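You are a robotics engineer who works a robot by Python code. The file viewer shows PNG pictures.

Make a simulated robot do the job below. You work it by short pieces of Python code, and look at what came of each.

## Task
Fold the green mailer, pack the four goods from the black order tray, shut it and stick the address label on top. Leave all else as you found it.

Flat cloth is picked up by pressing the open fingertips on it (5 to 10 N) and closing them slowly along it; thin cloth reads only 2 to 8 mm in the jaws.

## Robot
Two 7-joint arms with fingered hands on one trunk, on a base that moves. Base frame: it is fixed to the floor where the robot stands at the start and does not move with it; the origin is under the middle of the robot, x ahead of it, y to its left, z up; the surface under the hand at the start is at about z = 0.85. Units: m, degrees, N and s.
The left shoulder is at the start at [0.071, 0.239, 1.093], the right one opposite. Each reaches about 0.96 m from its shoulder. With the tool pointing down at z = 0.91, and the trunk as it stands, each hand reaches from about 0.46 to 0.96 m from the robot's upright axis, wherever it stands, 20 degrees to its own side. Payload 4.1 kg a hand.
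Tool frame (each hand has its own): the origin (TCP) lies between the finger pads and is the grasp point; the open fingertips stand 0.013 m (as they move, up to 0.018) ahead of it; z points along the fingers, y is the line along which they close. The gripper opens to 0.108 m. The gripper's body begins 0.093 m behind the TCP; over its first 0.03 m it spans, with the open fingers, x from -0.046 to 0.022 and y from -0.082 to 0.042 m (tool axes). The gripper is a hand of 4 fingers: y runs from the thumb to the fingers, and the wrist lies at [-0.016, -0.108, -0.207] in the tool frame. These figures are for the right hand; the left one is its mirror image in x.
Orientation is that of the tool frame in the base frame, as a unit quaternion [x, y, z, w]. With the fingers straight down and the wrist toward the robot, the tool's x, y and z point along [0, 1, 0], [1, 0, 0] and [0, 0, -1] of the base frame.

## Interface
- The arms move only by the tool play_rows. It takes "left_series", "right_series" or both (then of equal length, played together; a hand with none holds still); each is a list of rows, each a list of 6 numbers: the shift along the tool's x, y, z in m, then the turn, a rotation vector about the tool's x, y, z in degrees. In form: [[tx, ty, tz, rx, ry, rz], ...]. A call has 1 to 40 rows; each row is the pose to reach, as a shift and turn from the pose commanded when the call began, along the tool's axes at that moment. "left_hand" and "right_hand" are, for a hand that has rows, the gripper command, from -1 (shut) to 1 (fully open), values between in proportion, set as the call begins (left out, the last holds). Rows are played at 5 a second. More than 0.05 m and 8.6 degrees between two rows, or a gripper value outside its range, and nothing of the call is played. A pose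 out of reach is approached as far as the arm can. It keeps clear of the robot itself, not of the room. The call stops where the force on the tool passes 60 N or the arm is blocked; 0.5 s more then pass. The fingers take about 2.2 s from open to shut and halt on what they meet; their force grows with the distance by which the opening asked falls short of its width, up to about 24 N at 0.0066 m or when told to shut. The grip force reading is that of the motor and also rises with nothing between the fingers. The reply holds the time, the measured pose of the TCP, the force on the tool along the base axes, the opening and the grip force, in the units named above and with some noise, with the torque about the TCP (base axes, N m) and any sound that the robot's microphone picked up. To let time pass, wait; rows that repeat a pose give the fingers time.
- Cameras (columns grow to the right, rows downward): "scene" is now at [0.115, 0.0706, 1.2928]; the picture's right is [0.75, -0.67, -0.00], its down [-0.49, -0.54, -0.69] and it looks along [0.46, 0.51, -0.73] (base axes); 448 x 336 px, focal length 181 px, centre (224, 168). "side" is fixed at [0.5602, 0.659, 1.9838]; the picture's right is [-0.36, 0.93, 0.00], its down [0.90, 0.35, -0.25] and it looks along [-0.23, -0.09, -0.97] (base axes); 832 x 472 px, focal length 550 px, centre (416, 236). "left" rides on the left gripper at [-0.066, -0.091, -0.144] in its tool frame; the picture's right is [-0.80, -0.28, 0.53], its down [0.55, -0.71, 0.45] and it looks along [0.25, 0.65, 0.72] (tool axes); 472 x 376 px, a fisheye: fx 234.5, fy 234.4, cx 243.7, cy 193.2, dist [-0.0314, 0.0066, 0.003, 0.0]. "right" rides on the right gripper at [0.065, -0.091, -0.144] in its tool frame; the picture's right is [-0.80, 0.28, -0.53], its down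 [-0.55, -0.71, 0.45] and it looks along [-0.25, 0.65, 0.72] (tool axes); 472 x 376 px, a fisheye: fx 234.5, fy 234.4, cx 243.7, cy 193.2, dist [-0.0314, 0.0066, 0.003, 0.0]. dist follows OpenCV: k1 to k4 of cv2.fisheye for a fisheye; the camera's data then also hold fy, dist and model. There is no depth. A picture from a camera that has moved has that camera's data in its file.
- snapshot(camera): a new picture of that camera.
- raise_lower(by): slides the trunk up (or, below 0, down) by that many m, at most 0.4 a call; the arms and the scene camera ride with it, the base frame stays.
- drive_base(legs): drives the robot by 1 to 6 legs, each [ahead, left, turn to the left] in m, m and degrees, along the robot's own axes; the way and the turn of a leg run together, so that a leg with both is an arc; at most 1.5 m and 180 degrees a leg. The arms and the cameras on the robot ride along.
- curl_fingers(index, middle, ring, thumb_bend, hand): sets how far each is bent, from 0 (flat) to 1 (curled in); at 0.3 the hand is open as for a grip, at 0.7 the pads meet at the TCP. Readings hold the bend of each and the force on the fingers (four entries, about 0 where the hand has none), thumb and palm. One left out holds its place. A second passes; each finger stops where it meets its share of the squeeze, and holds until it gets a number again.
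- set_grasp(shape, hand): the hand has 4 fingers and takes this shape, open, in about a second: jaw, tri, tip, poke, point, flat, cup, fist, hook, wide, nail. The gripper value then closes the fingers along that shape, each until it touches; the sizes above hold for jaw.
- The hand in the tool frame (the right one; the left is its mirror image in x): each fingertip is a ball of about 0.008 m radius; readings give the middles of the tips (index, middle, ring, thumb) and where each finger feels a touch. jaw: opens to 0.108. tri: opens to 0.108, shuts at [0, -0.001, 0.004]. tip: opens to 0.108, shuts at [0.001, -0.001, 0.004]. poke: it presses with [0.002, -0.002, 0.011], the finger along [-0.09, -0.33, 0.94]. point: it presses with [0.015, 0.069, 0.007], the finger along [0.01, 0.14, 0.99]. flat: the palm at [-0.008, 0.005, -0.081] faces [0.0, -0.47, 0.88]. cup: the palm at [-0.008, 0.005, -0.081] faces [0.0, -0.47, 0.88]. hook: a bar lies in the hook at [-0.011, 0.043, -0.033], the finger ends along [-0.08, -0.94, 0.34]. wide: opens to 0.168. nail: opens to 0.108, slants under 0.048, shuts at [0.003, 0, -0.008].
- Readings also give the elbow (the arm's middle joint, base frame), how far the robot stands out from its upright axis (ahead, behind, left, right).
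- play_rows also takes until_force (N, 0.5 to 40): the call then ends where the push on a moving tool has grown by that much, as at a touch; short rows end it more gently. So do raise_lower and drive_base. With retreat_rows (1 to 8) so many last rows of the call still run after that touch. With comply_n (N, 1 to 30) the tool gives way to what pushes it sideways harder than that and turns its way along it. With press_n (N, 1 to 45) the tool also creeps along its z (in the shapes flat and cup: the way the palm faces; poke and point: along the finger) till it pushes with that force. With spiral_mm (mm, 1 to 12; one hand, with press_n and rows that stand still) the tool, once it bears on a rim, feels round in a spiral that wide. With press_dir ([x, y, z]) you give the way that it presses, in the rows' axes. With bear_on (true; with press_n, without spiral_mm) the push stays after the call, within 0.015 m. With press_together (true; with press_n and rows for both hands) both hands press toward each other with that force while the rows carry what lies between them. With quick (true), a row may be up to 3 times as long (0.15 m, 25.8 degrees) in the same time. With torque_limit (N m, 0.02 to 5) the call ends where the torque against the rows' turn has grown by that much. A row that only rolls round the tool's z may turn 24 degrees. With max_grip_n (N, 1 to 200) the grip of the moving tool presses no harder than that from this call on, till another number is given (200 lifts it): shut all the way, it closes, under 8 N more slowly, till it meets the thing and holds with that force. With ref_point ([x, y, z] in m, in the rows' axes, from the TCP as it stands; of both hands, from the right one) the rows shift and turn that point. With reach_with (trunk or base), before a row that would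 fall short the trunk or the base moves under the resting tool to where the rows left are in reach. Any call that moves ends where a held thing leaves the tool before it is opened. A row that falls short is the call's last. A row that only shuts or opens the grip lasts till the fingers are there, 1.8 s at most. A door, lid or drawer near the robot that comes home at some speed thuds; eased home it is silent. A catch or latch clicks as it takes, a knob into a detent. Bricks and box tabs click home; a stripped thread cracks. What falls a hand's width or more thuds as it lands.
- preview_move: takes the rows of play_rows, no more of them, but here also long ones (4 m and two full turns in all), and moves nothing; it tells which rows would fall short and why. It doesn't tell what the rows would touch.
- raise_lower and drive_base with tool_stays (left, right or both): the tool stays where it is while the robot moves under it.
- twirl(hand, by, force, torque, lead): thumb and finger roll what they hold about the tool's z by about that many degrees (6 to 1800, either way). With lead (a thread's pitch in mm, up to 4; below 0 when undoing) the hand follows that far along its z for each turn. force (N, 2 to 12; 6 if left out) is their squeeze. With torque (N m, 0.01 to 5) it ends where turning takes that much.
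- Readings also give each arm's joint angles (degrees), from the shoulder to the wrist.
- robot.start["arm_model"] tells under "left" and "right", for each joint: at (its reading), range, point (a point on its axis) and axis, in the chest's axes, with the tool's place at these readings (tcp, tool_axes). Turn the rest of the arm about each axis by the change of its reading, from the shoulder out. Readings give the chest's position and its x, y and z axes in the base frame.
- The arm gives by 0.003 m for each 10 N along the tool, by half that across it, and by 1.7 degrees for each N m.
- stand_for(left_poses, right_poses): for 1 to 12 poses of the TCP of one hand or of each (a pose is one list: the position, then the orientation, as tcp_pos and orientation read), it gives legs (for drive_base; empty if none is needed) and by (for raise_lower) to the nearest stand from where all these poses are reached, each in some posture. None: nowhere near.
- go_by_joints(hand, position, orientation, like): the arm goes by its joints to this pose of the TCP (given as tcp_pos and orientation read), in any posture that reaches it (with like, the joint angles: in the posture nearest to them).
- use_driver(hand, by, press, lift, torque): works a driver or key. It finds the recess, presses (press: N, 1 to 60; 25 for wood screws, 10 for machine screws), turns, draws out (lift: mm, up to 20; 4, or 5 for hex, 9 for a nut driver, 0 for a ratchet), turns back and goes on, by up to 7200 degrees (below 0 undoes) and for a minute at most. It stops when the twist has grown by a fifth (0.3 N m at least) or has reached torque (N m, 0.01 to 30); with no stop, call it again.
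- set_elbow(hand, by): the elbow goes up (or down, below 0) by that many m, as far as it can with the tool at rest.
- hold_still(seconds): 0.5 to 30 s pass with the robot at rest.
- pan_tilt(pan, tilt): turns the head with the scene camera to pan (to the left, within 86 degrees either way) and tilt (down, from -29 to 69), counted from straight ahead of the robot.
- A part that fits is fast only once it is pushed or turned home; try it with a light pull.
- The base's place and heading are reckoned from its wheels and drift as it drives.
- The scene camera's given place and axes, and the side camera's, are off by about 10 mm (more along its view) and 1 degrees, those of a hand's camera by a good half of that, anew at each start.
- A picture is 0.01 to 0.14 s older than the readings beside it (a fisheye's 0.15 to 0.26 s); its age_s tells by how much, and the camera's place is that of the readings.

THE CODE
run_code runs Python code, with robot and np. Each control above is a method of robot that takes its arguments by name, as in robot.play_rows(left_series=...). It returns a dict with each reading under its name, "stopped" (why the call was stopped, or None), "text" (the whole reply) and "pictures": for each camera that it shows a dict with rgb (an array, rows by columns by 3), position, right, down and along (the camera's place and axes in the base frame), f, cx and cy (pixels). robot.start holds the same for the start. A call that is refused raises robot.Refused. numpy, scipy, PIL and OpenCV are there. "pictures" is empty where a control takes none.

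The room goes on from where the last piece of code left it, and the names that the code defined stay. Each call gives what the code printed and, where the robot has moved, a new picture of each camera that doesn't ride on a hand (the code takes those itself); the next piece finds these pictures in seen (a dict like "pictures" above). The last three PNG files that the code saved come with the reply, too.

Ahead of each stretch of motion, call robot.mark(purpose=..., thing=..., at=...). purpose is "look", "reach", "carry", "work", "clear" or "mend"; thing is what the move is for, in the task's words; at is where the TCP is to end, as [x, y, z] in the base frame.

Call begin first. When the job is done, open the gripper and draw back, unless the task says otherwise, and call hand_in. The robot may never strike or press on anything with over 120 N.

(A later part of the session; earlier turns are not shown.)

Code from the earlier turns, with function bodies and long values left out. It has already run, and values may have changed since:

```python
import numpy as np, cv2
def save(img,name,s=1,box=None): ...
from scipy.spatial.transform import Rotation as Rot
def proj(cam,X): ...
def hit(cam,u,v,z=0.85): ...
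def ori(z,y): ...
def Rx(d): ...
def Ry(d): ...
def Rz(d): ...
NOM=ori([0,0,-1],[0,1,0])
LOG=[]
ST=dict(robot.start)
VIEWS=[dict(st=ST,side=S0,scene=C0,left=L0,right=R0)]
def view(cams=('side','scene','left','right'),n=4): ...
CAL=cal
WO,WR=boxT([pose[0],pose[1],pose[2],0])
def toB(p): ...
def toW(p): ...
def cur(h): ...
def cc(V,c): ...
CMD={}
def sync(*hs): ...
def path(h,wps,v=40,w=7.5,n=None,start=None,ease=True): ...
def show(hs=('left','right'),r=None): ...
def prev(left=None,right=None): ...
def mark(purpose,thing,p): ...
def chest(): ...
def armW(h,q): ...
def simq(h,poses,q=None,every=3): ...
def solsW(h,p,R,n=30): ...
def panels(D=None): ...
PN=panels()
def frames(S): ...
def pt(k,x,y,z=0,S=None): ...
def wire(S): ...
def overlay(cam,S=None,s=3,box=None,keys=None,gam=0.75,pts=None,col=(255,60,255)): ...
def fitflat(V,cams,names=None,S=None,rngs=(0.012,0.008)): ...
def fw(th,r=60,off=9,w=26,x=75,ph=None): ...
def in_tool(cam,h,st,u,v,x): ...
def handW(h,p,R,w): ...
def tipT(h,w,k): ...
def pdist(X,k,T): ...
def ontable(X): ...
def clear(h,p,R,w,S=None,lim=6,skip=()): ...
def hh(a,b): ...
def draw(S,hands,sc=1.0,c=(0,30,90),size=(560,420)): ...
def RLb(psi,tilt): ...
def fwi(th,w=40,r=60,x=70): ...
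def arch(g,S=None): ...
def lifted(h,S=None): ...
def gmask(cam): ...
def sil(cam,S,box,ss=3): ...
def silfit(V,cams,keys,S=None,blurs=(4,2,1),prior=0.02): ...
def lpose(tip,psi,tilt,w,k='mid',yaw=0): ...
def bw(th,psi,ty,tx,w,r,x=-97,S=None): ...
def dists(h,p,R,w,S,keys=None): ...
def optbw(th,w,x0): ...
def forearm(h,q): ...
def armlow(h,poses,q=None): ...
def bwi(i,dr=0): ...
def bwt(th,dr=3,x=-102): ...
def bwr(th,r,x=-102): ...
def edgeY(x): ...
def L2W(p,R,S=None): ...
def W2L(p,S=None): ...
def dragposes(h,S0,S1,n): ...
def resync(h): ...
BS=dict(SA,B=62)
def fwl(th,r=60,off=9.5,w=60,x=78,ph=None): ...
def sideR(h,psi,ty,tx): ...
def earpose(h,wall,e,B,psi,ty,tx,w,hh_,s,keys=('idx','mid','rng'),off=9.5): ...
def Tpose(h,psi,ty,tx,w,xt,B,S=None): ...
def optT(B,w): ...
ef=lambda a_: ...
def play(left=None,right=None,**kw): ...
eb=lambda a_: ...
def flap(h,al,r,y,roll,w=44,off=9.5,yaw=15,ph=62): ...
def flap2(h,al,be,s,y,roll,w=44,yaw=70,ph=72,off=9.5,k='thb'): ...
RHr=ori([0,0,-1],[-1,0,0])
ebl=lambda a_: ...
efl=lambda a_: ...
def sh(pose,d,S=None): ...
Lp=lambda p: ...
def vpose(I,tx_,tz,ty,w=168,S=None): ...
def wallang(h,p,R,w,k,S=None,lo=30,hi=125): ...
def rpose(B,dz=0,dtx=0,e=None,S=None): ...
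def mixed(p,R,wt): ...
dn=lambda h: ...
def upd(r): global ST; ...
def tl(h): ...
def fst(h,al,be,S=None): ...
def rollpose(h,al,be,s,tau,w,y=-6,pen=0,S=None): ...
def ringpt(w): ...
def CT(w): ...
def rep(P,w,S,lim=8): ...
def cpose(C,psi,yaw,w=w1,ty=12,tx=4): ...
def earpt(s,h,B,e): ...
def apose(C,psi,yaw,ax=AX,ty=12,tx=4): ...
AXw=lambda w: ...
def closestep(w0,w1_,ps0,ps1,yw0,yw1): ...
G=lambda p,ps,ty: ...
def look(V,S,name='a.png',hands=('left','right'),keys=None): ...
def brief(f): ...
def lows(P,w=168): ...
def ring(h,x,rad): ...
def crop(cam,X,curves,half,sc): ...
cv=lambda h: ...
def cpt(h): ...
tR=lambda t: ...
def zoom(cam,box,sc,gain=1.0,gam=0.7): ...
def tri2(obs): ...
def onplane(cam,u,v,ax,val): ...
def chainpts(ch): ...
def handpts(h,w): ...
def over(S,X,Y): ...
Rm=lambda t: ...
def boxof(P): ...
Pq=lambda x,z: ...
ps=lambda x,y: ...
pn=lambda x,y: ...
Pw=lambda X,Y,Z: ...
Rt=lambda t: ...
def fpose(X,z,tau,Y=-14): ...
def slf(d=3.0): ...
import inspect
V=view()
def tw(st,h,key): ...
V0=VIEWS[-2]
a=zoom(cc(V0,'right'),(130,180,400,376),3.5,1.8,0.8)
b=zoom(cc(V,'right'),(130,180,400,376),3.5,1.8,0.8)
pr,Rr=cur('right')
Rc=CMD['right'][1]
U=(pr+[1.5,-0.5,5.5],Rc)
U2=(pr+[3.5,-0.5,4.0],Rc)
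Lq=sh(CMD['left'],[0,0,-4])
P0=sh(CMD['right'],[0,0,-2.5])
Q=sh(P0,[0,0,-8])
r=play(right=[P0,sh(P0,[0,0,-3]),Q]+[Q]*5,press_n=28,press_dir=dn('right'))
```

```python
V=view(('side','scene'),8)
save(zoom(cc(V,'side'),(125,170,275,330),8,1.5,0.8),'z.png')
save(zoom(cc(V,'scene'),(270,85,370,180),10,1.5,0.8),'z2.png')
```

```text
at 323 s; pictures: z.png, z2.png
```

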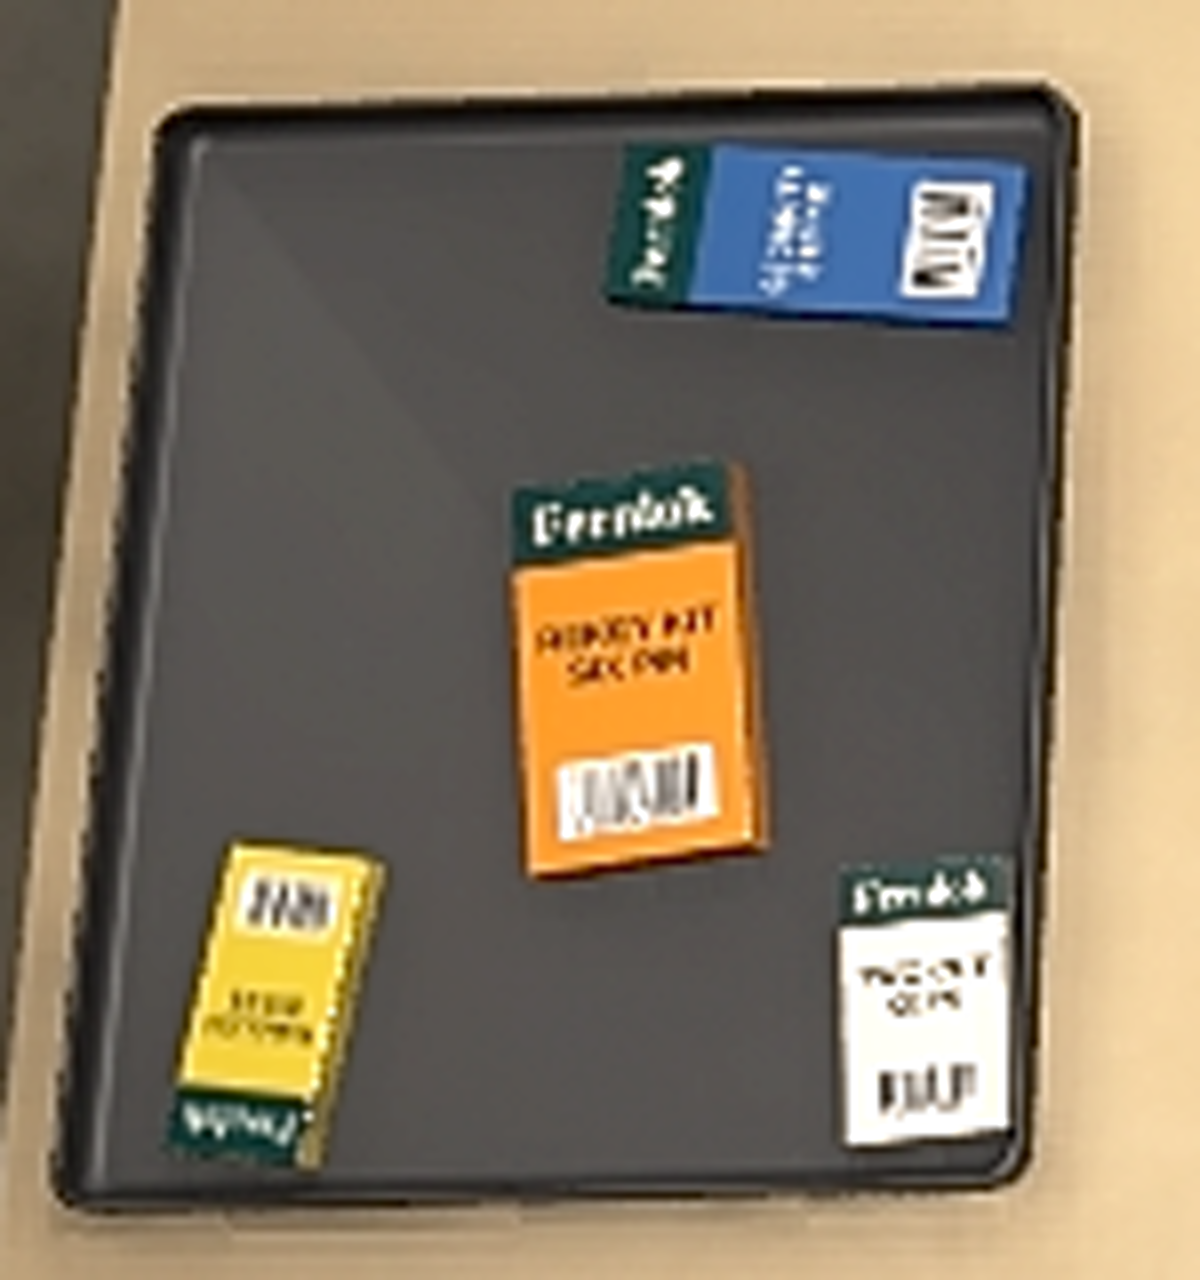

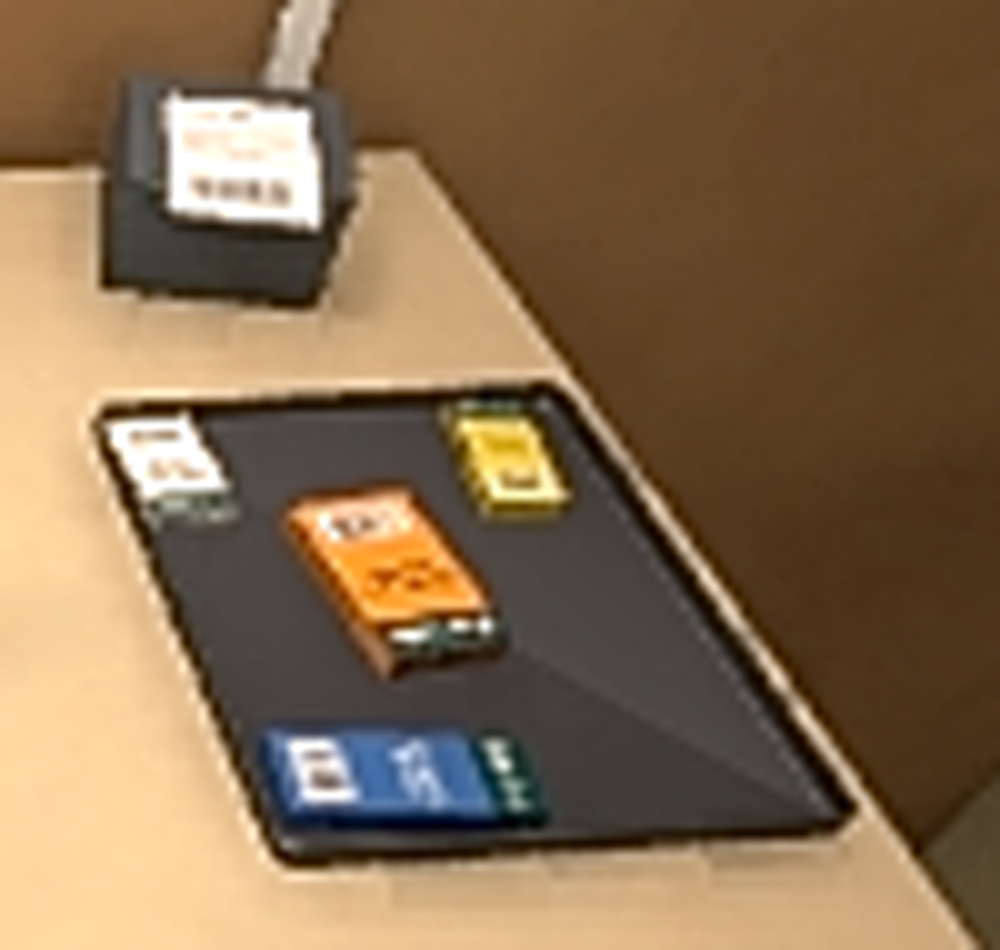

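```python
cs,cn=cc(V,'side'),cc(V,'scene')
sd=lambda x,y:(cs,125+x/8,170+y/8);sn=lambda x,y:(cn,270+x/10,85+y/10)
P={'or_nl':(sd(727,458),sn(388,652)),'or_nr':(sd(508,485),sn(511,632)),'or_fl':(sd(754,843),sn(290,503)),'or_fr':(sd(528,878),sn(408,484)),'or_nl_b':(sd(745,463),sn(388,678)),
'bl_nl':(sd(1026,166),sn(292,815)),'bl_fl':(sd(1008,322),sn(262,730)),'bl_nr':(sd(626,143),sn(548,812)),'bl_fr':(sd(607,298),sn(505,732)),
'wh_fl':(sd(1008,1130),sn(105,420)),'wh_fr':(sd(845,1148),sn(188,413)),'wh_nl':(sd(1006,855),sn(155,515)),'wh_nr':(sd(838,868),sn(240,508)),
'ye_nl':(sd(365,852),sn(487,508)),'ye_nr':(sd(229,841),sn(570,503)),'ye_fl':(sd(297,1160),sn(442,402)),'ye_fr':(sd(163,1147),sn(520,398)),
'tr_nl':(sd(1068,92),sn(280,855)),'tr_nr':(sd(163,115),sn(855,815)),'tr_fl':(sd(1020,1185),sn(93,405)),'tr_fr':(sd(57,1205),sn(555,382))}
for k,o in P.items():
    X,e=tri2(o);print(k,X.round(1),e)
for i,v in enumerate(VIEWS):
    st=v['st'];o=[]
    for c in('scene','left','right'):
        if c in v:
            cam=cc(v,c);X=toB([420,140,10]);d=X-cam['position']
            uv=proj(cam,X);H,W_=cam['rgb'].shape[:2]
            if d@cam['along']>0 and 0<uv[0]<W_ and 0<uv[1]<H and (c!='scene' or i<6): o.append((c,int(np.linalg.norm(d)*1000),uv.round().astype(int).tolist(),toW(cam['position']).round().astype(int).tolist()))
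    if o and min(x[1] for x in o)<520: print(i,st['time'],o)
```

```text
or_nl [378.8  95.7  16.6] [1.0, 0.5]
or_nr [435.6 106.5  18.5] [0.7, 0.4]
or_fl [358.9 197.6  16.2] [0.2, 0.1]
or_fr [417.2 209.8  17.5] [0.6, 0.3]
or_nl_b [381.1  92.9   2.5] [0.2, 0.1]
bl_nl [314.5   7.    7.8] [0.2, 0.1]
bl_fl [312.2  52.4  11.4] [0.4, 0.2]
bl_nr [422.2   7.4  10. ] [0.8, 0.4]
bl_fr [419.2  52.   11.3] [1.2, 0.6]
wh_fl [284.2 267.5  11.8] [0.4, 0.2]
wh_fr [326.9 274.1  10.9] [0.1, 0.1]
wh_nl [295.  196.2   9.8] [0.2, 0.1]
wh_nr [338.1 202.    9.4] [0.4, 0.2]
ye_nl [461.5 204.7   7.7] [1.2, 0.5]
ye_nr [498.  203.8  11.1] [0.2, 0.1]
ye_fl [464.  285.5  10.1] [1.6, 0.7]
ye_fr [499.8 283.9  13.2] [0.4, 0.2]
tr_nl [304.9 -14.5   7.8] [0.5, 0.3]
tr_nr [549.6   6.3  10. ] [0.8, 0.5]
tr_fl [280.2 281.1  10.7] [0.2, 0.1]
tr_fr [524.7 300.   11.4] [0.7, 0.3]
0 0.0 [('scene', 578, [309, 197], [357, -232, 449]), ('left', 478, [471, 134], [86, 120, 352])]
3 25.0 [('left', 607, [154, 110], [-135, -57, 162]), ('right', 453, [470, 203], [111, -119, 217])]
4 27.1 [('scene', 902, [320, 156], [8, -409, 595]), ('left', 607, [154, 110], [-135, -57, 162]), ('right', 505, [443, 231], [111, -225, 174])]
6 34.2 [('left', 608, [152, 110], [-135, -57, 162]), ('right', 489, [449, 239], [108, -187, 198])]
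15 69.8 [('left', 730, [321, 211], [-257, -116, 111]), ('right', 414, [383, 197], [200, -172, 171])]
16 79.8 [('left', 778, [332, 230], [-163, -361, 131]), ('right', 337, [379, 291], [216, -85, 157])]
17 83.3 [('left', 883, [348, 274], [-385, -159, 221]), ('right', 336, [379, 292], [216, -84, 158])]
18 86.4 [('left', 883, [347, 274], [-384, -157, 223]), ('right', 424, [367, 190], [152, -154, 158])]
19 88.7 [('left', 883, [348, 275], [-386, -154, 222]), ('right', 420, [368, 191], [151, -148, 157])]
25 120.2 [('left', 647, [152, 103], [-140, -147, 163]), ('right', 373, [464, 191], [342, -196, 153])]
at 323 s; pictures: none, as the robot has not moved
```

```python
save(zoom(cs,(130,335,250,450),9,1.5,0.8),'z.png')
save(zoom(cn,(272,85,316,122),22,1.3,0.8),'z2.png')
for h in('left','right'):
    print(h,[(j['range']) for j in robot.start['arm_model'][h]['joints']] if 'joints' in robot.start['arm_model'][h] else robot.start['arm_model'][h])
print(CAL)
for w in (0,10,30,40,50,60,70,80,100,108): print(w,[np.round(tipT('right',w,n),1).tolist() for n in('idx','mid','rng','thb')])
```

```text
left {'at': [2.99, 80.43, 33.49, 128.94, 82.63, -94.4, 34.01], 'range': [[-66.0, 170.0], [-23.0, 147.0], [-147.0, 147.0], [2.0, 144.0], [-164.0, 164.0], [-115.0, 115.0], [-172.0, 172.0]], 'point': [[0.0661, 0.163, 0.0009], [0.0672, 0.2366, 0.0012], [0.07, 0.3498, -0.0176], [0.1018, 0.6166, -0.0427], [0.1829, 0.5833, 0.0241], [0.349, 0.5116, 0.1721], [0.3824, 0.5118, 0.1283]], 'axis': [[0.0011, -0.9546, -0.2979], [0.9985, -0.0155, 0.0534], [-0.0241, -0.9863, 0.1631], [0.5927, -0.1455, -0.7921], [-0.611, 0.5595, -0.56], [-0.4443, -0.8279, -0.3423], [-0.6063, -0.0035, 0.7952]], 'slides': [False, False, False, False, False, False, False], 'tcp': [0.4584, 0.4963, -0.0343], 'tool_axes': [[-0.0006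, 1.0, 0.0039], [1.0, 0.0006, 0.0056], [0.0056, 0.0039, -1.0]]}
right {'at': [102.67, 22.14, -65.24, 69.61, -114.64, 88.42, -112.7], 'range': [[-66.0, 170.0], [-23.0, 147.0], [-147.0, 147.0], [2.0, 144.0], [-164.0, 164.0], [-115.0, 115.0], [-172.0, 172.0]], 'point': [[0.0661, -0.1683, 0.0001], [0.0872, -0.2342, 0.0254], [0.1987, -0.2363, 0.0527], [0.4585, -0.21, 0.1209], [0.5216, -0.1241, 0.1491], [0.5464, 0.108, 0.1612], [0.5798, 0.1082, 0.1175]], 'axis': [[-0.0011, -0.9561, 0.2932], [0.2227, -0.286, -0.932], [0.9712, -0.0185, 0.2377], [-0.2379, -0.1415, 0.9609], [0.3235, 0.9213, 0.2158], [-0.7333, 0.3882, -0.5582], [0.6068, 0.0031, -0.7949]], 'slides': [False, False, False, False, False, False, False], 'tcp': [0.6559, 0.125, -0.045], 'tool_axes': [[0.0001, 1.0, 0.0039], [1.0, -0.0001, 0.0062], [0.0062, 0.0039, -1.0]]}
    ch={'idx':[((13,27,-85),11),(L((10,49,-38),(10,67,-59),2),10),(L((9,55,-12),(9,82,-36),3),8),(L((8.6,58,4),(9.4,91.5,-18.8),2.5),8)],
        'mid':[((-11,35,-86),11),(L((-10,66,-41),(-10,79,-66),2),10),(L((-10,66,-13),(-10,94,-41),3),9),(L((-10,58,4),(-10,92.3,-19.1),3),8)],
        'rng':[((-37,28,-88),11),(L((-32,49,-41),(-32,72,-62),2),10),(L((-29,55,-15),(-29,88,-40),3),8),(L((-27.5,58,0),(-28,92,-23),3),8)],
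        'thb':[(L((3,-28,-95),(3,-38,-100)),16),(L((-2,-46,-54),(-5,-57,-54)),12),(L((-5,-54,-18),(-8,-76,-26),1),9),(L((-6.2,-58,2.6),(-10.2,-91.2,-16),2.5),8)]}
    for i,x in enumerate((6,-13,-32)): ch['palm%d'%i]=[((x,20,-92),17),((x,-15,-114),19),((-16+(x+13)*.6,-48,-138),24)]
    ch['wrist']=[((-16,-68,-154),38),((-16,-108,-207),48)]
    ch['cam']=[((20,-75,-163),8),((70,-98,-155),8)];ch['cam2']=[((68,-96,-150),20),((70,-100,-156),20)]
    B=[];N=[]
    for k,c in ch.items():
        for j,((a,ra),(b,rb)) in enumerate(zip(c,c[1:])):
            a=np.array(a,float);b=np.array(b,float);n=max(2,int(np.linalg.norm(b-a)/(3 if j==2 else 7)))
            for t in np.linspace(0,1,n+1)[(1 if j else 0):]: B.append([*(a+t*(b-a)),ra+t*(rb-ra)]);N.append(k+str(j) if not(k in('idx','mid','rng','thb') and j==2 and t==1) else k+'T')
    B=np.array(B)
    if h=='left': B[:,0]*=-1
    return B,N

{'side': array([-0.51989013, -0.32991405,  0.13503135,  0.40571957, -3.19477972,
       -9.96934488]), 'scene': array([-3.75519104e-01,  1.75987330e-03,  7.96831942e-01,  6.91854544e-01,
       -5.38951345e+00, -7.01218889e+00]), 'left': array([ 0.24432831,  0.06250879, -0.01614589, -0.88725075,  2.4455238 ,
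       -9.7096784 ]), 'right': array([-0.04208656, -1.22064036,  0.13192077,  6.12554274, -2.30544178,
        3.49483771])}
0 [[8.6, 8.0, 4.0], [-10.0, 8.0, 4.0], [-27.5, 8.0, 0.0], [0.5, -8.0, 2.6]]
10 [[8.6, 13.0, 4.0], [-10.0, 13.0, 4.0], [-27.5, 13.0, 0.0], [-0.2, -13.0, 2.6]]
30 [[8.6, 23.0, 4.0], [-10.0, 23.0, 4.0], [-27.5, 23.0, 0.0], [-1.5, -23.0, 2.6]]
40 [[8.6, 28.0, 4.0], [-10.0, 28.0, 4.0], [-27.5, 28.0, 0.0], [-2.2, -28.0, 2.6]]
50 [[8.6, 33.0, 4.0], [-10.0, 33.0, 4.0], [-27.5, 33.0, 0.0], [-2.8, -33.0, 2.6]]
60 [[8.6, 38.0, 4.0], [-10.0, 38.0, 4.0], [-27.5, 38.0, 0.0], [-3.5, -38.0, 2.6]]
70 [[8.6, 43.0, 4.0], [-10.0, 43.0, 4.0], [-27.5, 43.0, 0.0], [-4.2, -43.0, 2.6]]
80 [[8.6, 48.0, 4.0], [-10.0, 48.0, 4.0], [-27.5, 48.0, 0.0], [-4.8, -48.0, 2.6]]
100 [[8.6, 58.0, 4.0], [-10.0, 58.0, 4.0], [-27.5, 58.0, 0.0], [-6.2, -58.0, 2.6]]
108 [[8.6, 62.0, 4.0], [-10.0, 62.0, 4.0], [-27.5, 62.0, 0.0], [-6.7, -62.0, 2.6]]
at 323 s; pictures: z.png, z2.png
```

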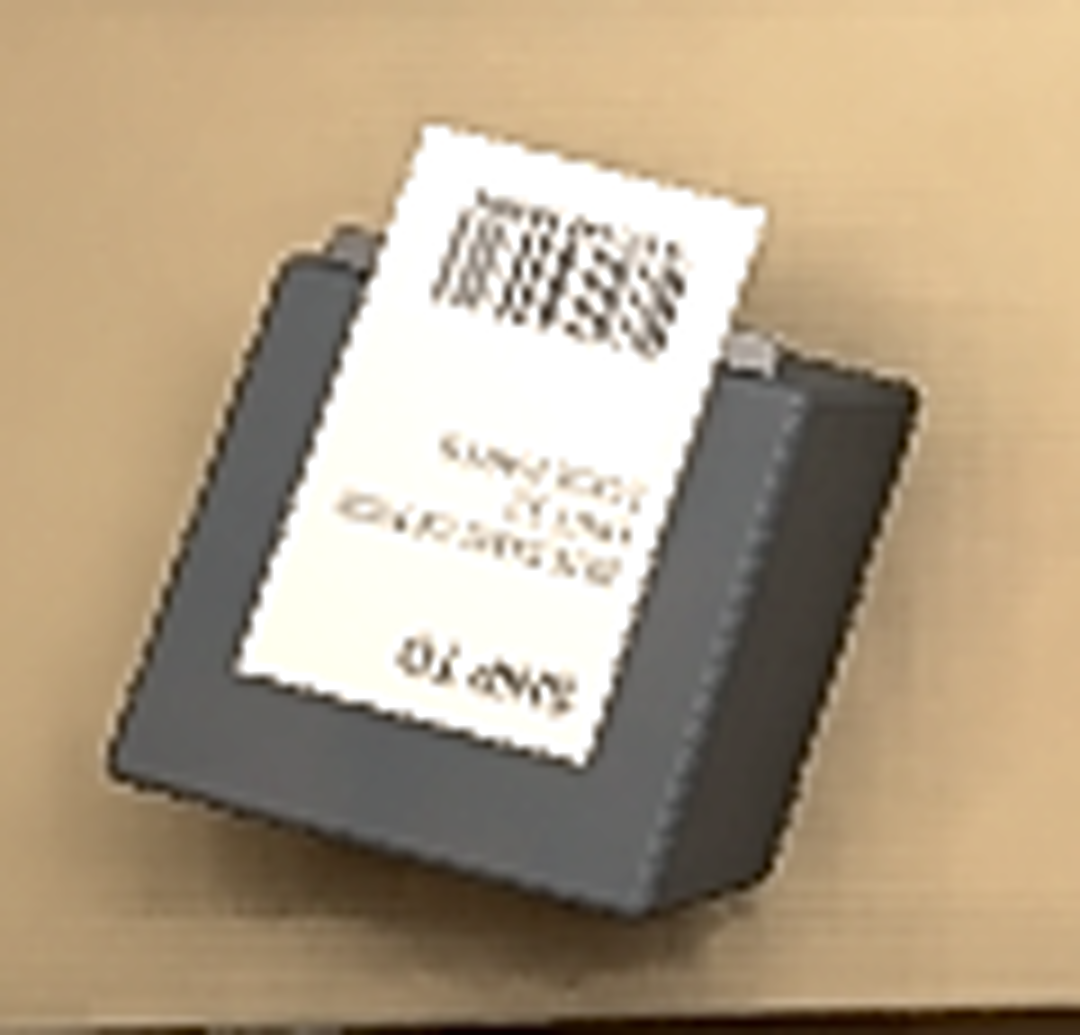

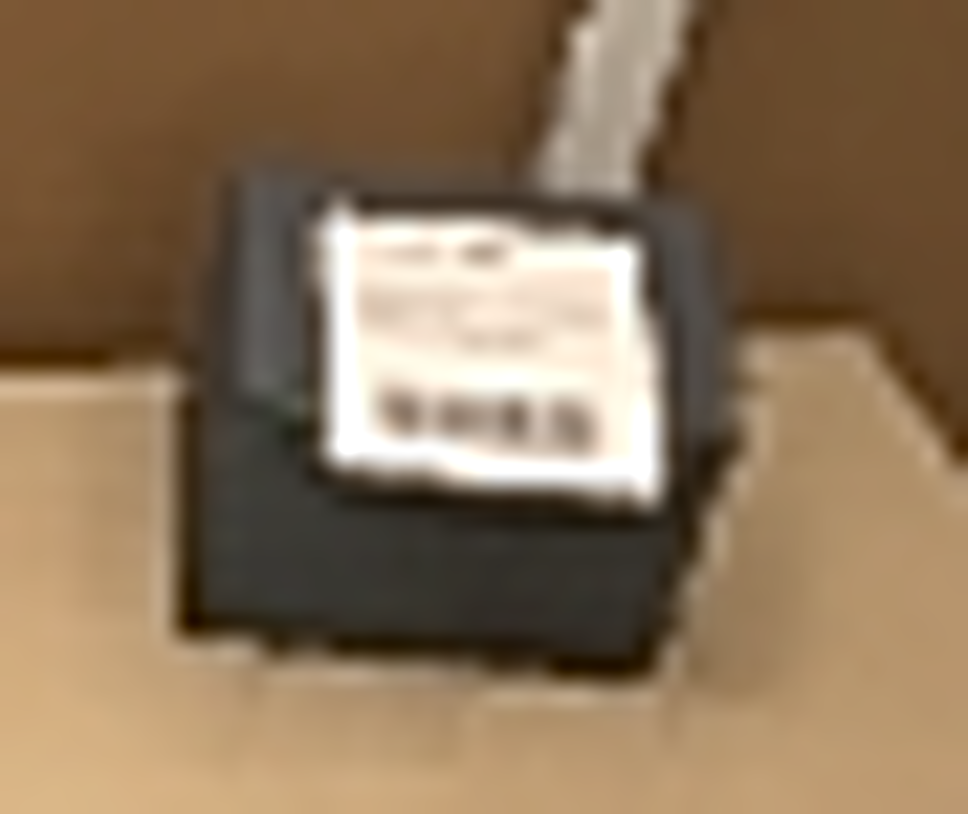

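```python
sd=lambda x,y:(cs,130+x/9,335+y/9);sn=lambda x,y:(cn,272+x/22,85+y/22)
P={'lab_nl':(sd(768,207),sn(328,470)),'lab_nr':(sd(425,122),sn(662,500)),'lab_fl':(sd(587,768),sn(320,208)),'lab_fr':(sd(236,673),sn(635,232)),
'pr_nl_top':(sd(805,395),sn(238,400)),'pr_nl_bot':(sd(922,388),sn(178,632)),'pr_nr_top':(sd(285,255),sn(745,435)),'pr_fl_top':(sd(645,918),sn(235,160))}
LB={}
for k,o in P.items():
    X,e=tri2(o);LB[k]=X;print(k,X.round(1),e)
print(np.linalg.norm(LB['lab_nl']-LB['lab_nr']),np.linalg.norm(LB['lab_nl']-LB['lab_fl']))
c,A=chest();print('chest',toW(c).round(),np.degrees(np.arctan2(*(WR.T@A[:,0])[[1,0]])))
print(np.round(armW('right',ST['right_joint angles'])))
# tip heights vs opening from log
for st in LOG:
    for h in('left','right'):
        if st.get(h+'_shape')=='jaw' and max(st[h+'_finger forces'])<0.3 and 0.03<st[h+'_grip_width']<0.085: print(h,round(st[h+'_grip_width']*1000),(np.array(st[h+'_fingertips'])*1000).round(1).tolist())
```

```text
lab_nl [322.7 365.1  69.1] [0.6, 0.2]
lab_nr [398.  351.7  69.6] [0.8, 0.3]
lab_fl [343.  479.2  72.7] [0.3, 0.1]
lab_fr [418.3 464.6  74. ] [0.2, 0.1]
pr_nl_top [310.4 403.2  64.8] [0.9, 0.3]
pr_nl_bot [308.9 401.9   0. ] [0.0, 0.0]
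pr_nr_top [424.6 380.5  68.6] [0.3, 0.1]
pr_fl_top [327.6 507.8  70.4] [0.3, 0.1]
76.45979767858024 115.93957911144997
chest [  10. -625.  392.] 91.28848734965267
[[ 177. -555.  392.]
 [ 249. -543.  395.]
 [ 270. -485.  297.]
 [ 289. -339.   71.]
 [ 187. -298.   85.]
 [   9. -216.  211.]
 [ -16. -172.  190.]]
left 84 [[-9.5, 51.6, 4.6], [9.8, 51.3, 4.7], [26.8, 50.3, 0.1], [6.1, -51.1, 2.3]]
right 56 [[8.6, 35.1, 4.0], [-9.7, 35.9, 4.0], [-26.3, 36.4, 0.3], [-2.5, -35.2, 2.6]]
right 56 [[8.6, 35.1, 4.0], [-9.7, 35.9, 4.0], [-26.3, 36.4, 0.3], [-2.5, -35.2, 2.6]]
right 56 [[8.6, 35.1, 4.0], [-9.7, 35.9, 4.0], [-26.3, 36.4, 0.3], [-2.5, -35.2, 2.6]]
right 70 [[8.7, 42.0, 3.3], [-9.7, 42.8, 4.4], [-28.0, 43.5, 0.6], [-4.6, -42.8, 2.7]]
left 45 [[-8.4, 30.1, 4.7], [10.5, 30.3, 4.4], [27.5, 30.8, 0.2], [2.9, -30.7, 3.2]]
left 45 [[-8.4, 30.1, 4.7], [10.5, 30.3, 4.4], [27.5, 30.8, 0.2], [2.9, -30.7, 3.2]]
left 45 [[-8.4, 30.1, 4.7], [10.5, 30.3, 4.4], [27.5, 30.8, 0.2], [2.9, -30.7, 3.2]]
right 60 [[9.5, 37.8, 4.2], [-9.4, 36.8, 4.2], [-27.4, 39.6, -0.5], [-3.3, -38.2, 3.1]]
right 60 [[9.5, 37.8, 4.2], [-9.4, 36.8, 4.2], [-27.4, 39.6, -0.5], [-3.3, -38.2, 3.1]]
right 43 [[8.3, 28.3, 3.7], [-10.0, 29.2, 4.9], [-27.1, 30.1, -0.4], [-2.8, -29.8, 3.4]]
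right 42 [[8.3, 28.3, 3.7], [-10.0, 29.2, 4.9], [-27.1, 30.1, -0.4], [-2.7, -30.1, 3.6]]
right 43 [[8.0, 30.3, 4.1], [-10.0, 29.5, 3.5], [-27.1, 30.1, -0.4], [-2.7, -30.1, 3.6]]
right 43 [[8.0, 30.3, 4.1], [-10.0, 29.5, 3.5], [-27.1, 30.1, -0.4], [-1.7, -30.2, 3.0]]
right 45 [[8.0, 30.3, 4.1], [-10.0, 29.5, 3.5], [-27.1, 30.1, -0.4], [-2.7, -30.1, 3.2]]
right 62 [[9.2, 38.7, 4.5], [-10.2, 38.6, 4.2], [-28.0, 40.4, -0.4], [-4.7, -39.6, 2.4]]
left 44 [[-9.2, 29.1, 3.6], [10.5, 29.7, 3.7], [27.9, 31.1, 0.3], [2.6, -29.4, 2.2]]
left 44 [[-9.2, 29.1, 3.6], [10.3, 30.3, 3.9], [27.9, 31.1, 0.3], [2.6, -29.4, 2.2]]
right 62 [[8.1, 38.3, 4.7], [-9.7, 38.8, 3.9], [-28.3, 38.2, -0.3], [-3.1, -38.2, 3.9]]
right 61 [[8.1, 38.3, 4.7], [-8.9, 38.2, 3.3], [-28.3, 38.2, -0.3], [-3.1, -38.2, 3.9]]
right 61 [[8.1, 38.3, 4.7], [-9.9, 37.2, 3.9], [-28.3, 38.2, -0.3], [-3.1, -38.2, 3.9]]
right 61 [[8.1, 38.3, 4.7], [-9.9, 37.2, 3.9], [-28.3, 38.2, -0.3], [-3.1, -38.2, 3.9]]
right 59 [[9.0, 36.9, 3.6], [-9.6, 38.1, 3.8], [-28.3, 38.2, -0.3], [-4.2, -37.6, 3.2]]
left 60 [[-7.9, 39.0, 4.6], [10.2, 37.1, 3.8], [26.8, 37.9, 0.1], [3.8, -37.0, 2.8]]
right 60 [[9.6, 37.8, 3.8], [-10.2, 38.1, 4.4], [-27.7, 37.8, -0.1], [-3.5, -38.0, 3.5]]
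left 60 [[-8.3, 37.8, 4.5], [10.1, 37.6, 3.8], [26.8, 37.4, 0.2], [4.2, -38.3, 3.5]]
left 60 [[-8.3, 37.8, 4.5], [8.5, 37.7, 4.1], [26.8, 37.4, 0.2], [4.2, -38.3, 3.5]]
left 60 [[-8.3, 37.8, 4.5], [8.5, 37.7, 4.1], [26.8, 37.4, 0.2], [4.2, -38.3, 3.5]]
left 61 [[-8.3, 37.8, 4.5], [10.2, 38.0, 4.4], [26.8, 37.4, 0.2], [3.4, -37.5, 3.1]]
right 60 [[9.8, 38.0, 4.3], [-10.1, 38.2, 4.1], [-28.2, 39.0, 0.5], [-4.4, -37.4, 2.8]]
at 323 s; pictures: none, as the robot has not moved
```

```python
def best(h,p,R,d=(0,0,0),n=14):
    S=solsW(h,np.array(p,float)-d,R,n)
    if not S: return 'NONE'
    q=S[0];A=armW(h,q);return str(q.round().astype(int).tolist())+' el'+str(A[3].round().astype(int).tolist())
Rlab=lambda th:Rz(-10)@ori([0,np.cos(np.radians(th)),-np.sin(np.radians(th))],[0,1,1])
for d in [(40,170,0),(70,170,0),(100,150,0)]:
    print(d)
    for k,p,R in [('orange',(398,152,16),Rz(10.6)@RHr),('yellow',(481,245,16),Rz(-1.5)@RHr),('yellow hi',(481,245,100),Rz(-1.5)@RHr),('white',(311,235,16),Rz(8.7)@RHr),('blue',(367,30,16),NOM),('label',(362,372,70),Rlab(40))]:
        print('  ',k,best('right',p,R,d))
LY0=PN['L'][1][1];TY0=PN['T'][1][1];print(LY0,TY0)
def onp(S,k,p,R):
    Rk,t=frames(S)[k];return Rk@np.array(p,float)+t,Rk@R
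def mir(p,R):
    M=np.diag([-1.,1,1]);return M@np.array(p,float),M@R@M
def tuckpose(h,S,x=74,hh_=42,b=25,roll=0):
    b=np.radians(b);p,R=np.array([x,TY0+hh_,0]),Rx(roll)@ori([-np.cos(b),-np.sin(b),0],[0,0,-1])
    if h=='left': p,R=mir(p,R)
    return onp(S,'T',p,R)
def wingpose(h,S,hh_=42,u=100,b=50,lag=0,n=0):
    b=np.radians(b);p,R=np.array([102+hh_,LY0+u,n]),Ry(lag)@ori([-np.cos(b),-np.sin(b),0],[0,0,-1])
    if h=='left': p,R=mir(p,R)
    return onp(S,'w'+h[0],p,R)
S=dict(BS,F=86,B=86,L=-2)
for ph in(0,50,110): print('tuck',ph,best('right',*tuckpose('right',dict(S,T=ph))),best('left',*tuckpose('left',dict(S,T=ph))))
for a in(0,30,60): print('wing',a,best('right',*wingpose('right',dict(S,wr=a))),best('left',*wingpose('left',dict(S,wl=a))))
```

```text
(40, 170, 0)
   orange [53, 65, -61, 83, 119, -70, -82] el[541, -298, 331]
   yellow [56, 48, -40, 42, 103, -87, -91] el[464, -237, 292]
   yellow hi [73, 58, -109, 33, -17, 81, 65] el[485, -233, 380]
   white [68, 49, -96, 46, -33, 68, 72] el[443, -211, 334]
   blue [8, 64, -17, 124, -141, 70, -135] el[588, -476, 224]
   label [25, 19, -12, 71, -55, -24, 79] el[349, -352, 76]
(70, 170, 0)
   orange [64, 64, -93, 67, -37, 62, 72] el[525, -273, 359]
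   yellow [56, 51, -47, 50, 109, -82, -86] el[475, -244, 297]
   yellow hi [66, 58, -82, 36, -40, 81, 74] el[490, -241, 356]
   white [65, 47, -85, 47, -43, 69, 78] el[435, -211, 315]
   blue [15, 66, -27, 126, -144, 72, -127] el[585, -443, 237]
   label [29, 29, -32, 72, -52, -36, 95] el[398, -332, 110]
(100, 150, 0)
   orange [62, 59, -85, 63, -43, 65, 77] el[506, -259, 336]
   yellow [54, 42, -30, 46, 92, -89, -84] el[435, -228, 267]
   yellow hi [74, 55, -102, 36, -23, 77, 72] el[465, -219, 375]
   white [65, 43, -66, 62, 116, -70, -76] el[412, -199, 315]
   blue [4, 21, -17, 131, 6, -94, 28] el[378, -493, 35]
   label [35, 30, -42, 67, -50, -41, 102] el[394, -300, 134]
151.65576384946604 296.44597139152575
tuck 0 [44, 33, -21, 101, 63, -57, 72] el[406, -256, 189] [43, 25, -12, 98, 62, -66, 63] el[-354, -269, 169]
tuck 50 [32, 37, -36, 94, -20, 7, 111] el[442, -322, 146] [32, 34, -31, 88, -37, 15, 127] el[-415, -338, 139]
tuck 110 [39, 31, -50, 68, 19, 66, 26] el[394, -285, 148] [46, 37, -67, 69, 36, 72, 19] el[-402, -275, 195]
wing 0 [43, 38, -25, 100, 57, -69, 60] el[433, -266, 200] [51, 50, -43, 98, 68, -54, 65] el[-470, -277, 277]
wing 30 [79, 61, -79, 99, -127, 52, -63] el[483, -231, 434] [48, 47, -47, 113, 33, -73, 109] el[-459, -283, 247]
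wing 60 [78, 48, -71, 102, -138, 91, -36] el[416, -188, 401] [37, -6, -13, 103, -26, -101, 84] el[-161, -316, 101]
at 323 s; pictures: none, as the robot has not moved
```

```python
BS.update(x=-3.0,y=15.0,yaw=0.3,F=86,B=86,L=-2)
DL=np.array([70.,170,0])
Ror=Rz(10.6)@RHr
pr,Rr=cur('right')
HOV=(np.array([398,148,125.])-DL,Ror)
wp=[(pr+[3,-4,25],Rr),(pr+[70,-25,60],Rz(8)@Rr),((170,-70,150),Rz(68)@Rx(10)@NOM),HOV]
PR=path('right',wp,v=46,w=8)
print(len(PR))
pl,Rl=cur('left')
for i,(p,R) in enumerate(PR): print(i,p.round(),hh((pl,Rl,8),(p,R,'poke')),clear('right',p,R,'poke',lim=12))
simq('right',PR);print(armlow('right',PR));prev(right=PR)
```

```text
13
0 [-105.  -53.  104.] palm00-mid0 25 []
1 [-77. -67. 134.] palm00-idxT 53 []
2 [-35. -76. 146.] idx0-idxT 82 []
3 [  7. -75. 148.] idx0-idxT 112 []
4 [ 52. -75. 149.] idx0-idxT 149 []
5 [ 96. -73. 150.] palm00-mid0 184 []
6 [140. -72. 150.] mid0-mid0 216 []
7 [181. -69. 150.] mid0-mid0 248 []
8 [219. -63. 147.] mid0-mid0 278 []
9 [256. -52. 142.] mid0-mid0 307 []
10 [292. -38. 134.] mid0-rng0 333 []
11 [318. -27. 128.] mid0-rng0 353 []
12 [328. -22. 125.] mid0-rng0 361 []
0 [31, 13, -58, 113, -14, -66, 52] elbow [ 286. -332.   76.] 
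3 [33, 37, -50, 132, 15, -61, 41] elbow [ 432. -320.  141.] 
6 [45, 67, -51, 130, 68, -42, 10] elbow [ 560. -330.  314.] 
9 [53, 74, -52, 112, 113, -57, -45] elbow [ 572. -333.  374.] 
12 [56, 69, -52, 93, 119, -76, -69] elbow [ 553. -305.  365.] 
[169, 179, 193, 208, 237, 270, 289, 308, 320, 327, 328, 326, 325]
every row is in reach
right fingertips at the last pose, as now bent (base frame): [[0.305, 0.16, 0.972], [0.318, 0.163, 1.026], [0.335, 0.169, 1.035], [0.304, 0.157, 1.02]]
at 323 s; pictures: scene, side
```

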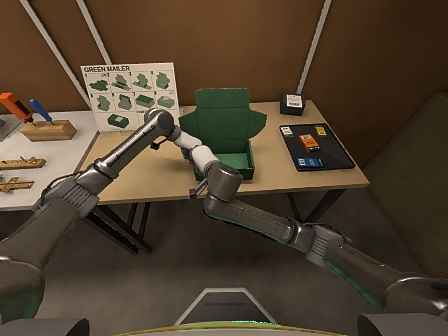

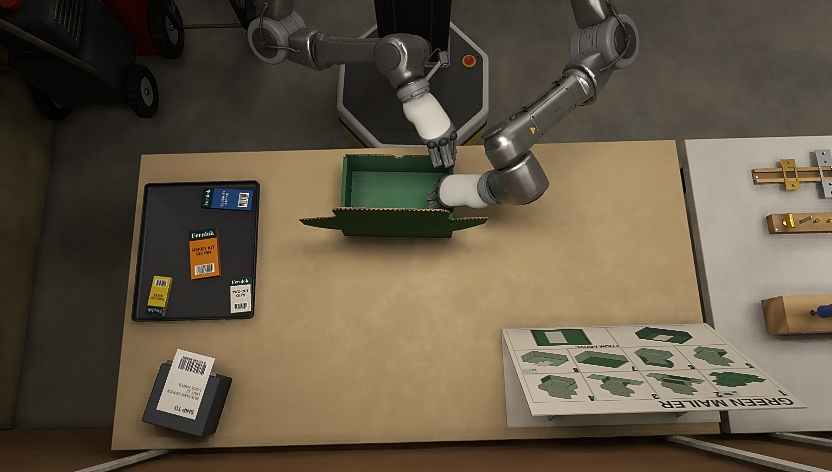

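```python
print('olive thing foot',toW(hit(cs,55,250,0.0)).round(),toW(hit(cs,55,130,0.0)).round())
mark('reach','orange packet in the order tray',HOV[0])
Lu=(cur('left')[0]+[0,0,1.8],CMD['left'][1])
r=play(left=[Lu],right=PR)
upd(robot.set_grasp(shape='jaw',hand='right'));sync('right');show()
```

```text
olive thing foot [1315.    0. -852.] [1419. -480. -852.]
  | time: 326.7
  | left_touch: [[-0.0106, 0.0174, 0.0041], [0.0079, 0.0154, 0.0018], [0.0263, 0.0126, -0.0025], [-0.0019, 0.0061, 0.0014]]
  | left joints allow a turn about the tool's z of: [140.0, -160.0]
  | right joints allow a turn about the tool's z of: [200.0, -130.0]
left p [-123.7   12.5   19.3] dcmd [-0.1  0.7 -1.2] 0.2 F [0.4 0.1 0.6] w 15.7 ff [9.6, 4.7, 2.0, 0.1, 16.3, 0.0] q [45, 34, -36, 90, 82, -81, -49]
   tips [[-102.7, 1.2, 14.8], [-103.2, 20.9, 17.4], [-102.9, 37.9, 21.2], [-122.5, 10.2, 18.2]]
right p [329.1 -21.9 122.4] dcmd [ 1.1  0.1 -2.6] 1.3 F [-0.4  0.1  0.8] w 0.0 ff [0.0, 0.0, 0.0, 0.0, 0.1, 0.1] q [52, 68, -47, 94, 116, -79, -67]
   tips [[329.2, -23.9, 119.2], [330.2, -10.6, 172.8], [330.4, 7.8, 181.8], [332.2, -26.8, 166.0]]
left p [-123.7   12.5   19.3] dcmd [0. 0. 0.] 0.0 F [0.4 0.6 0.2] w 15.7 ff [9.6, 4.7, 2.0, 0.0, 16.3, 0.0] q [45, 34, -36, 90, 82, -81, -49]
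   tips [[-102.7, 1.2, 14.8], [-103.2, 20.9, 17.4], [-102.9, 37.9, 21.2], [-122.5, 10.2, 18.2]]
right p [329.  -21.9 122.3] dcmd [0. 0. 0.] 0.0 F [ 0.5  0.2 -0.1] w 102.3 ff [0.0, 0.0, 0.0, 0.1, 0.0, 0.1] q [52, 68, -47, 94, 116, -79, -67]
   tips [[273.8, -40.4, 117.1], [272.9, -22.3, 116.6], [269.6, -4.2, 119.6], [385.9, -4.5, 119.9]]
at 328 s; pictures: scene, side
```

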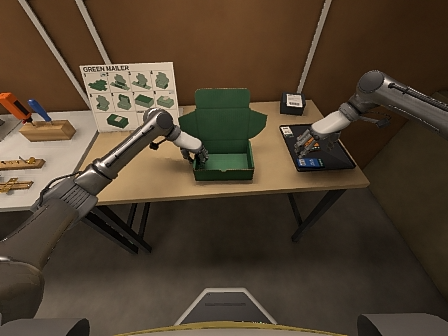

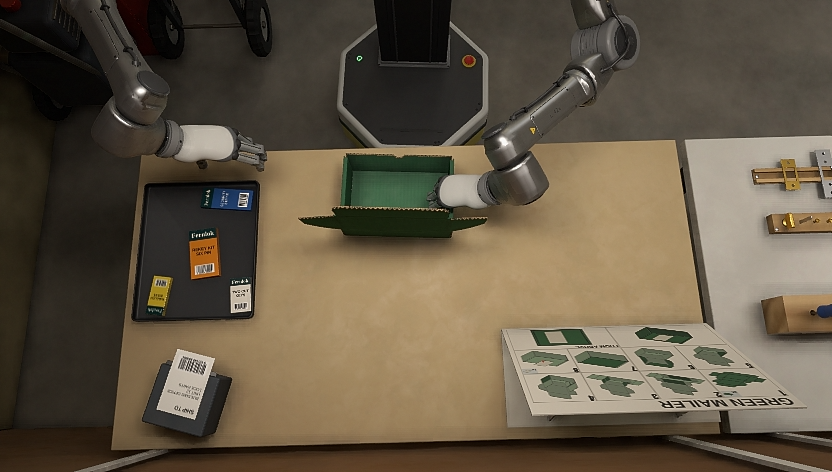

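```python
Vpre=view(n=5)
c,A=chest();Aw=WR.T@A
leg=[float(DL@Aw[:,0])/1000,float(DL@Aw[:,1])/1000,0];print(leg)
mark('carry','green mailer (slide it in from the table edge, within reach of the tray)',cur('left')[0]+DL)
r=upd(robot.drive_base(legs=[leg]));sync('left');sync('right');show(r=r);print(ST['robot x, y, heading'])
V=view(n=6)
BS.update(x=BS['x']+70,y=BS['y']+170)
S1=silfit(V,('side',),['x','y','yaw','F','B','L'],BS);S2=silfit(V,('scene','left'),['x','y','yaw','F','B','L'],BS)
look(V,S1)
```

```text
[0.168381117811504, -0.07380469914021677, 0]
  | time: 329.9
  | left_touch: [[-0.0115, 0.0166, 0.0041], [0.0077, 0.0155, 0.0017], [0.0255, 0.014, -0.0011], [-0.0016, 0.0057, 0.0011]]
left p [-50.9 187.9  20.3] dcmd [0. 0. 0.] 0.0 F [ 1.   0.3 -0.4] w 15.6 ff [9.5, 4.8, 1.8, 0.0, 16.1, 0.1] q [45, 34, -36, 90, 82, -81, -49]
   tips [[-29.8, 176.5, 15.8], [-29.5, 195.7, 17.5], [-29.1, 211.8, 21.3], [-49.6, 185.5, 19.2]]
right p [401.9 153.4 122.3] dcmd [0. 0. 0.] 0.0 F [ 0.5 -0.3  0. ] w 103.1 ff [0.0, 0.0, 0.0, 0.0, 0.1, 0.0] q [52, 68, -47, 94, 116, -79, -67]
   tips [[347.4, 134.8, 116.9], [339.8, 152.4, 117.7], [335.9, 169.4, 121.9], [461.3, 171.2, 120.2]]
[-0.1775, 0.2652, 19.4]
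{'x': 70.8, 'y': 181.5, 'yaw': 0.2, 'F': 91.5, 'B': 91.0, 'L': -7.7}
{'x': 71.5, 'y': 192.9, 'yaw': 2.1, 'F': 85.7, 'B': 95.1, 'L': -11.7}
at 330 s; pictures: scene, side, a.png, ha.png
```

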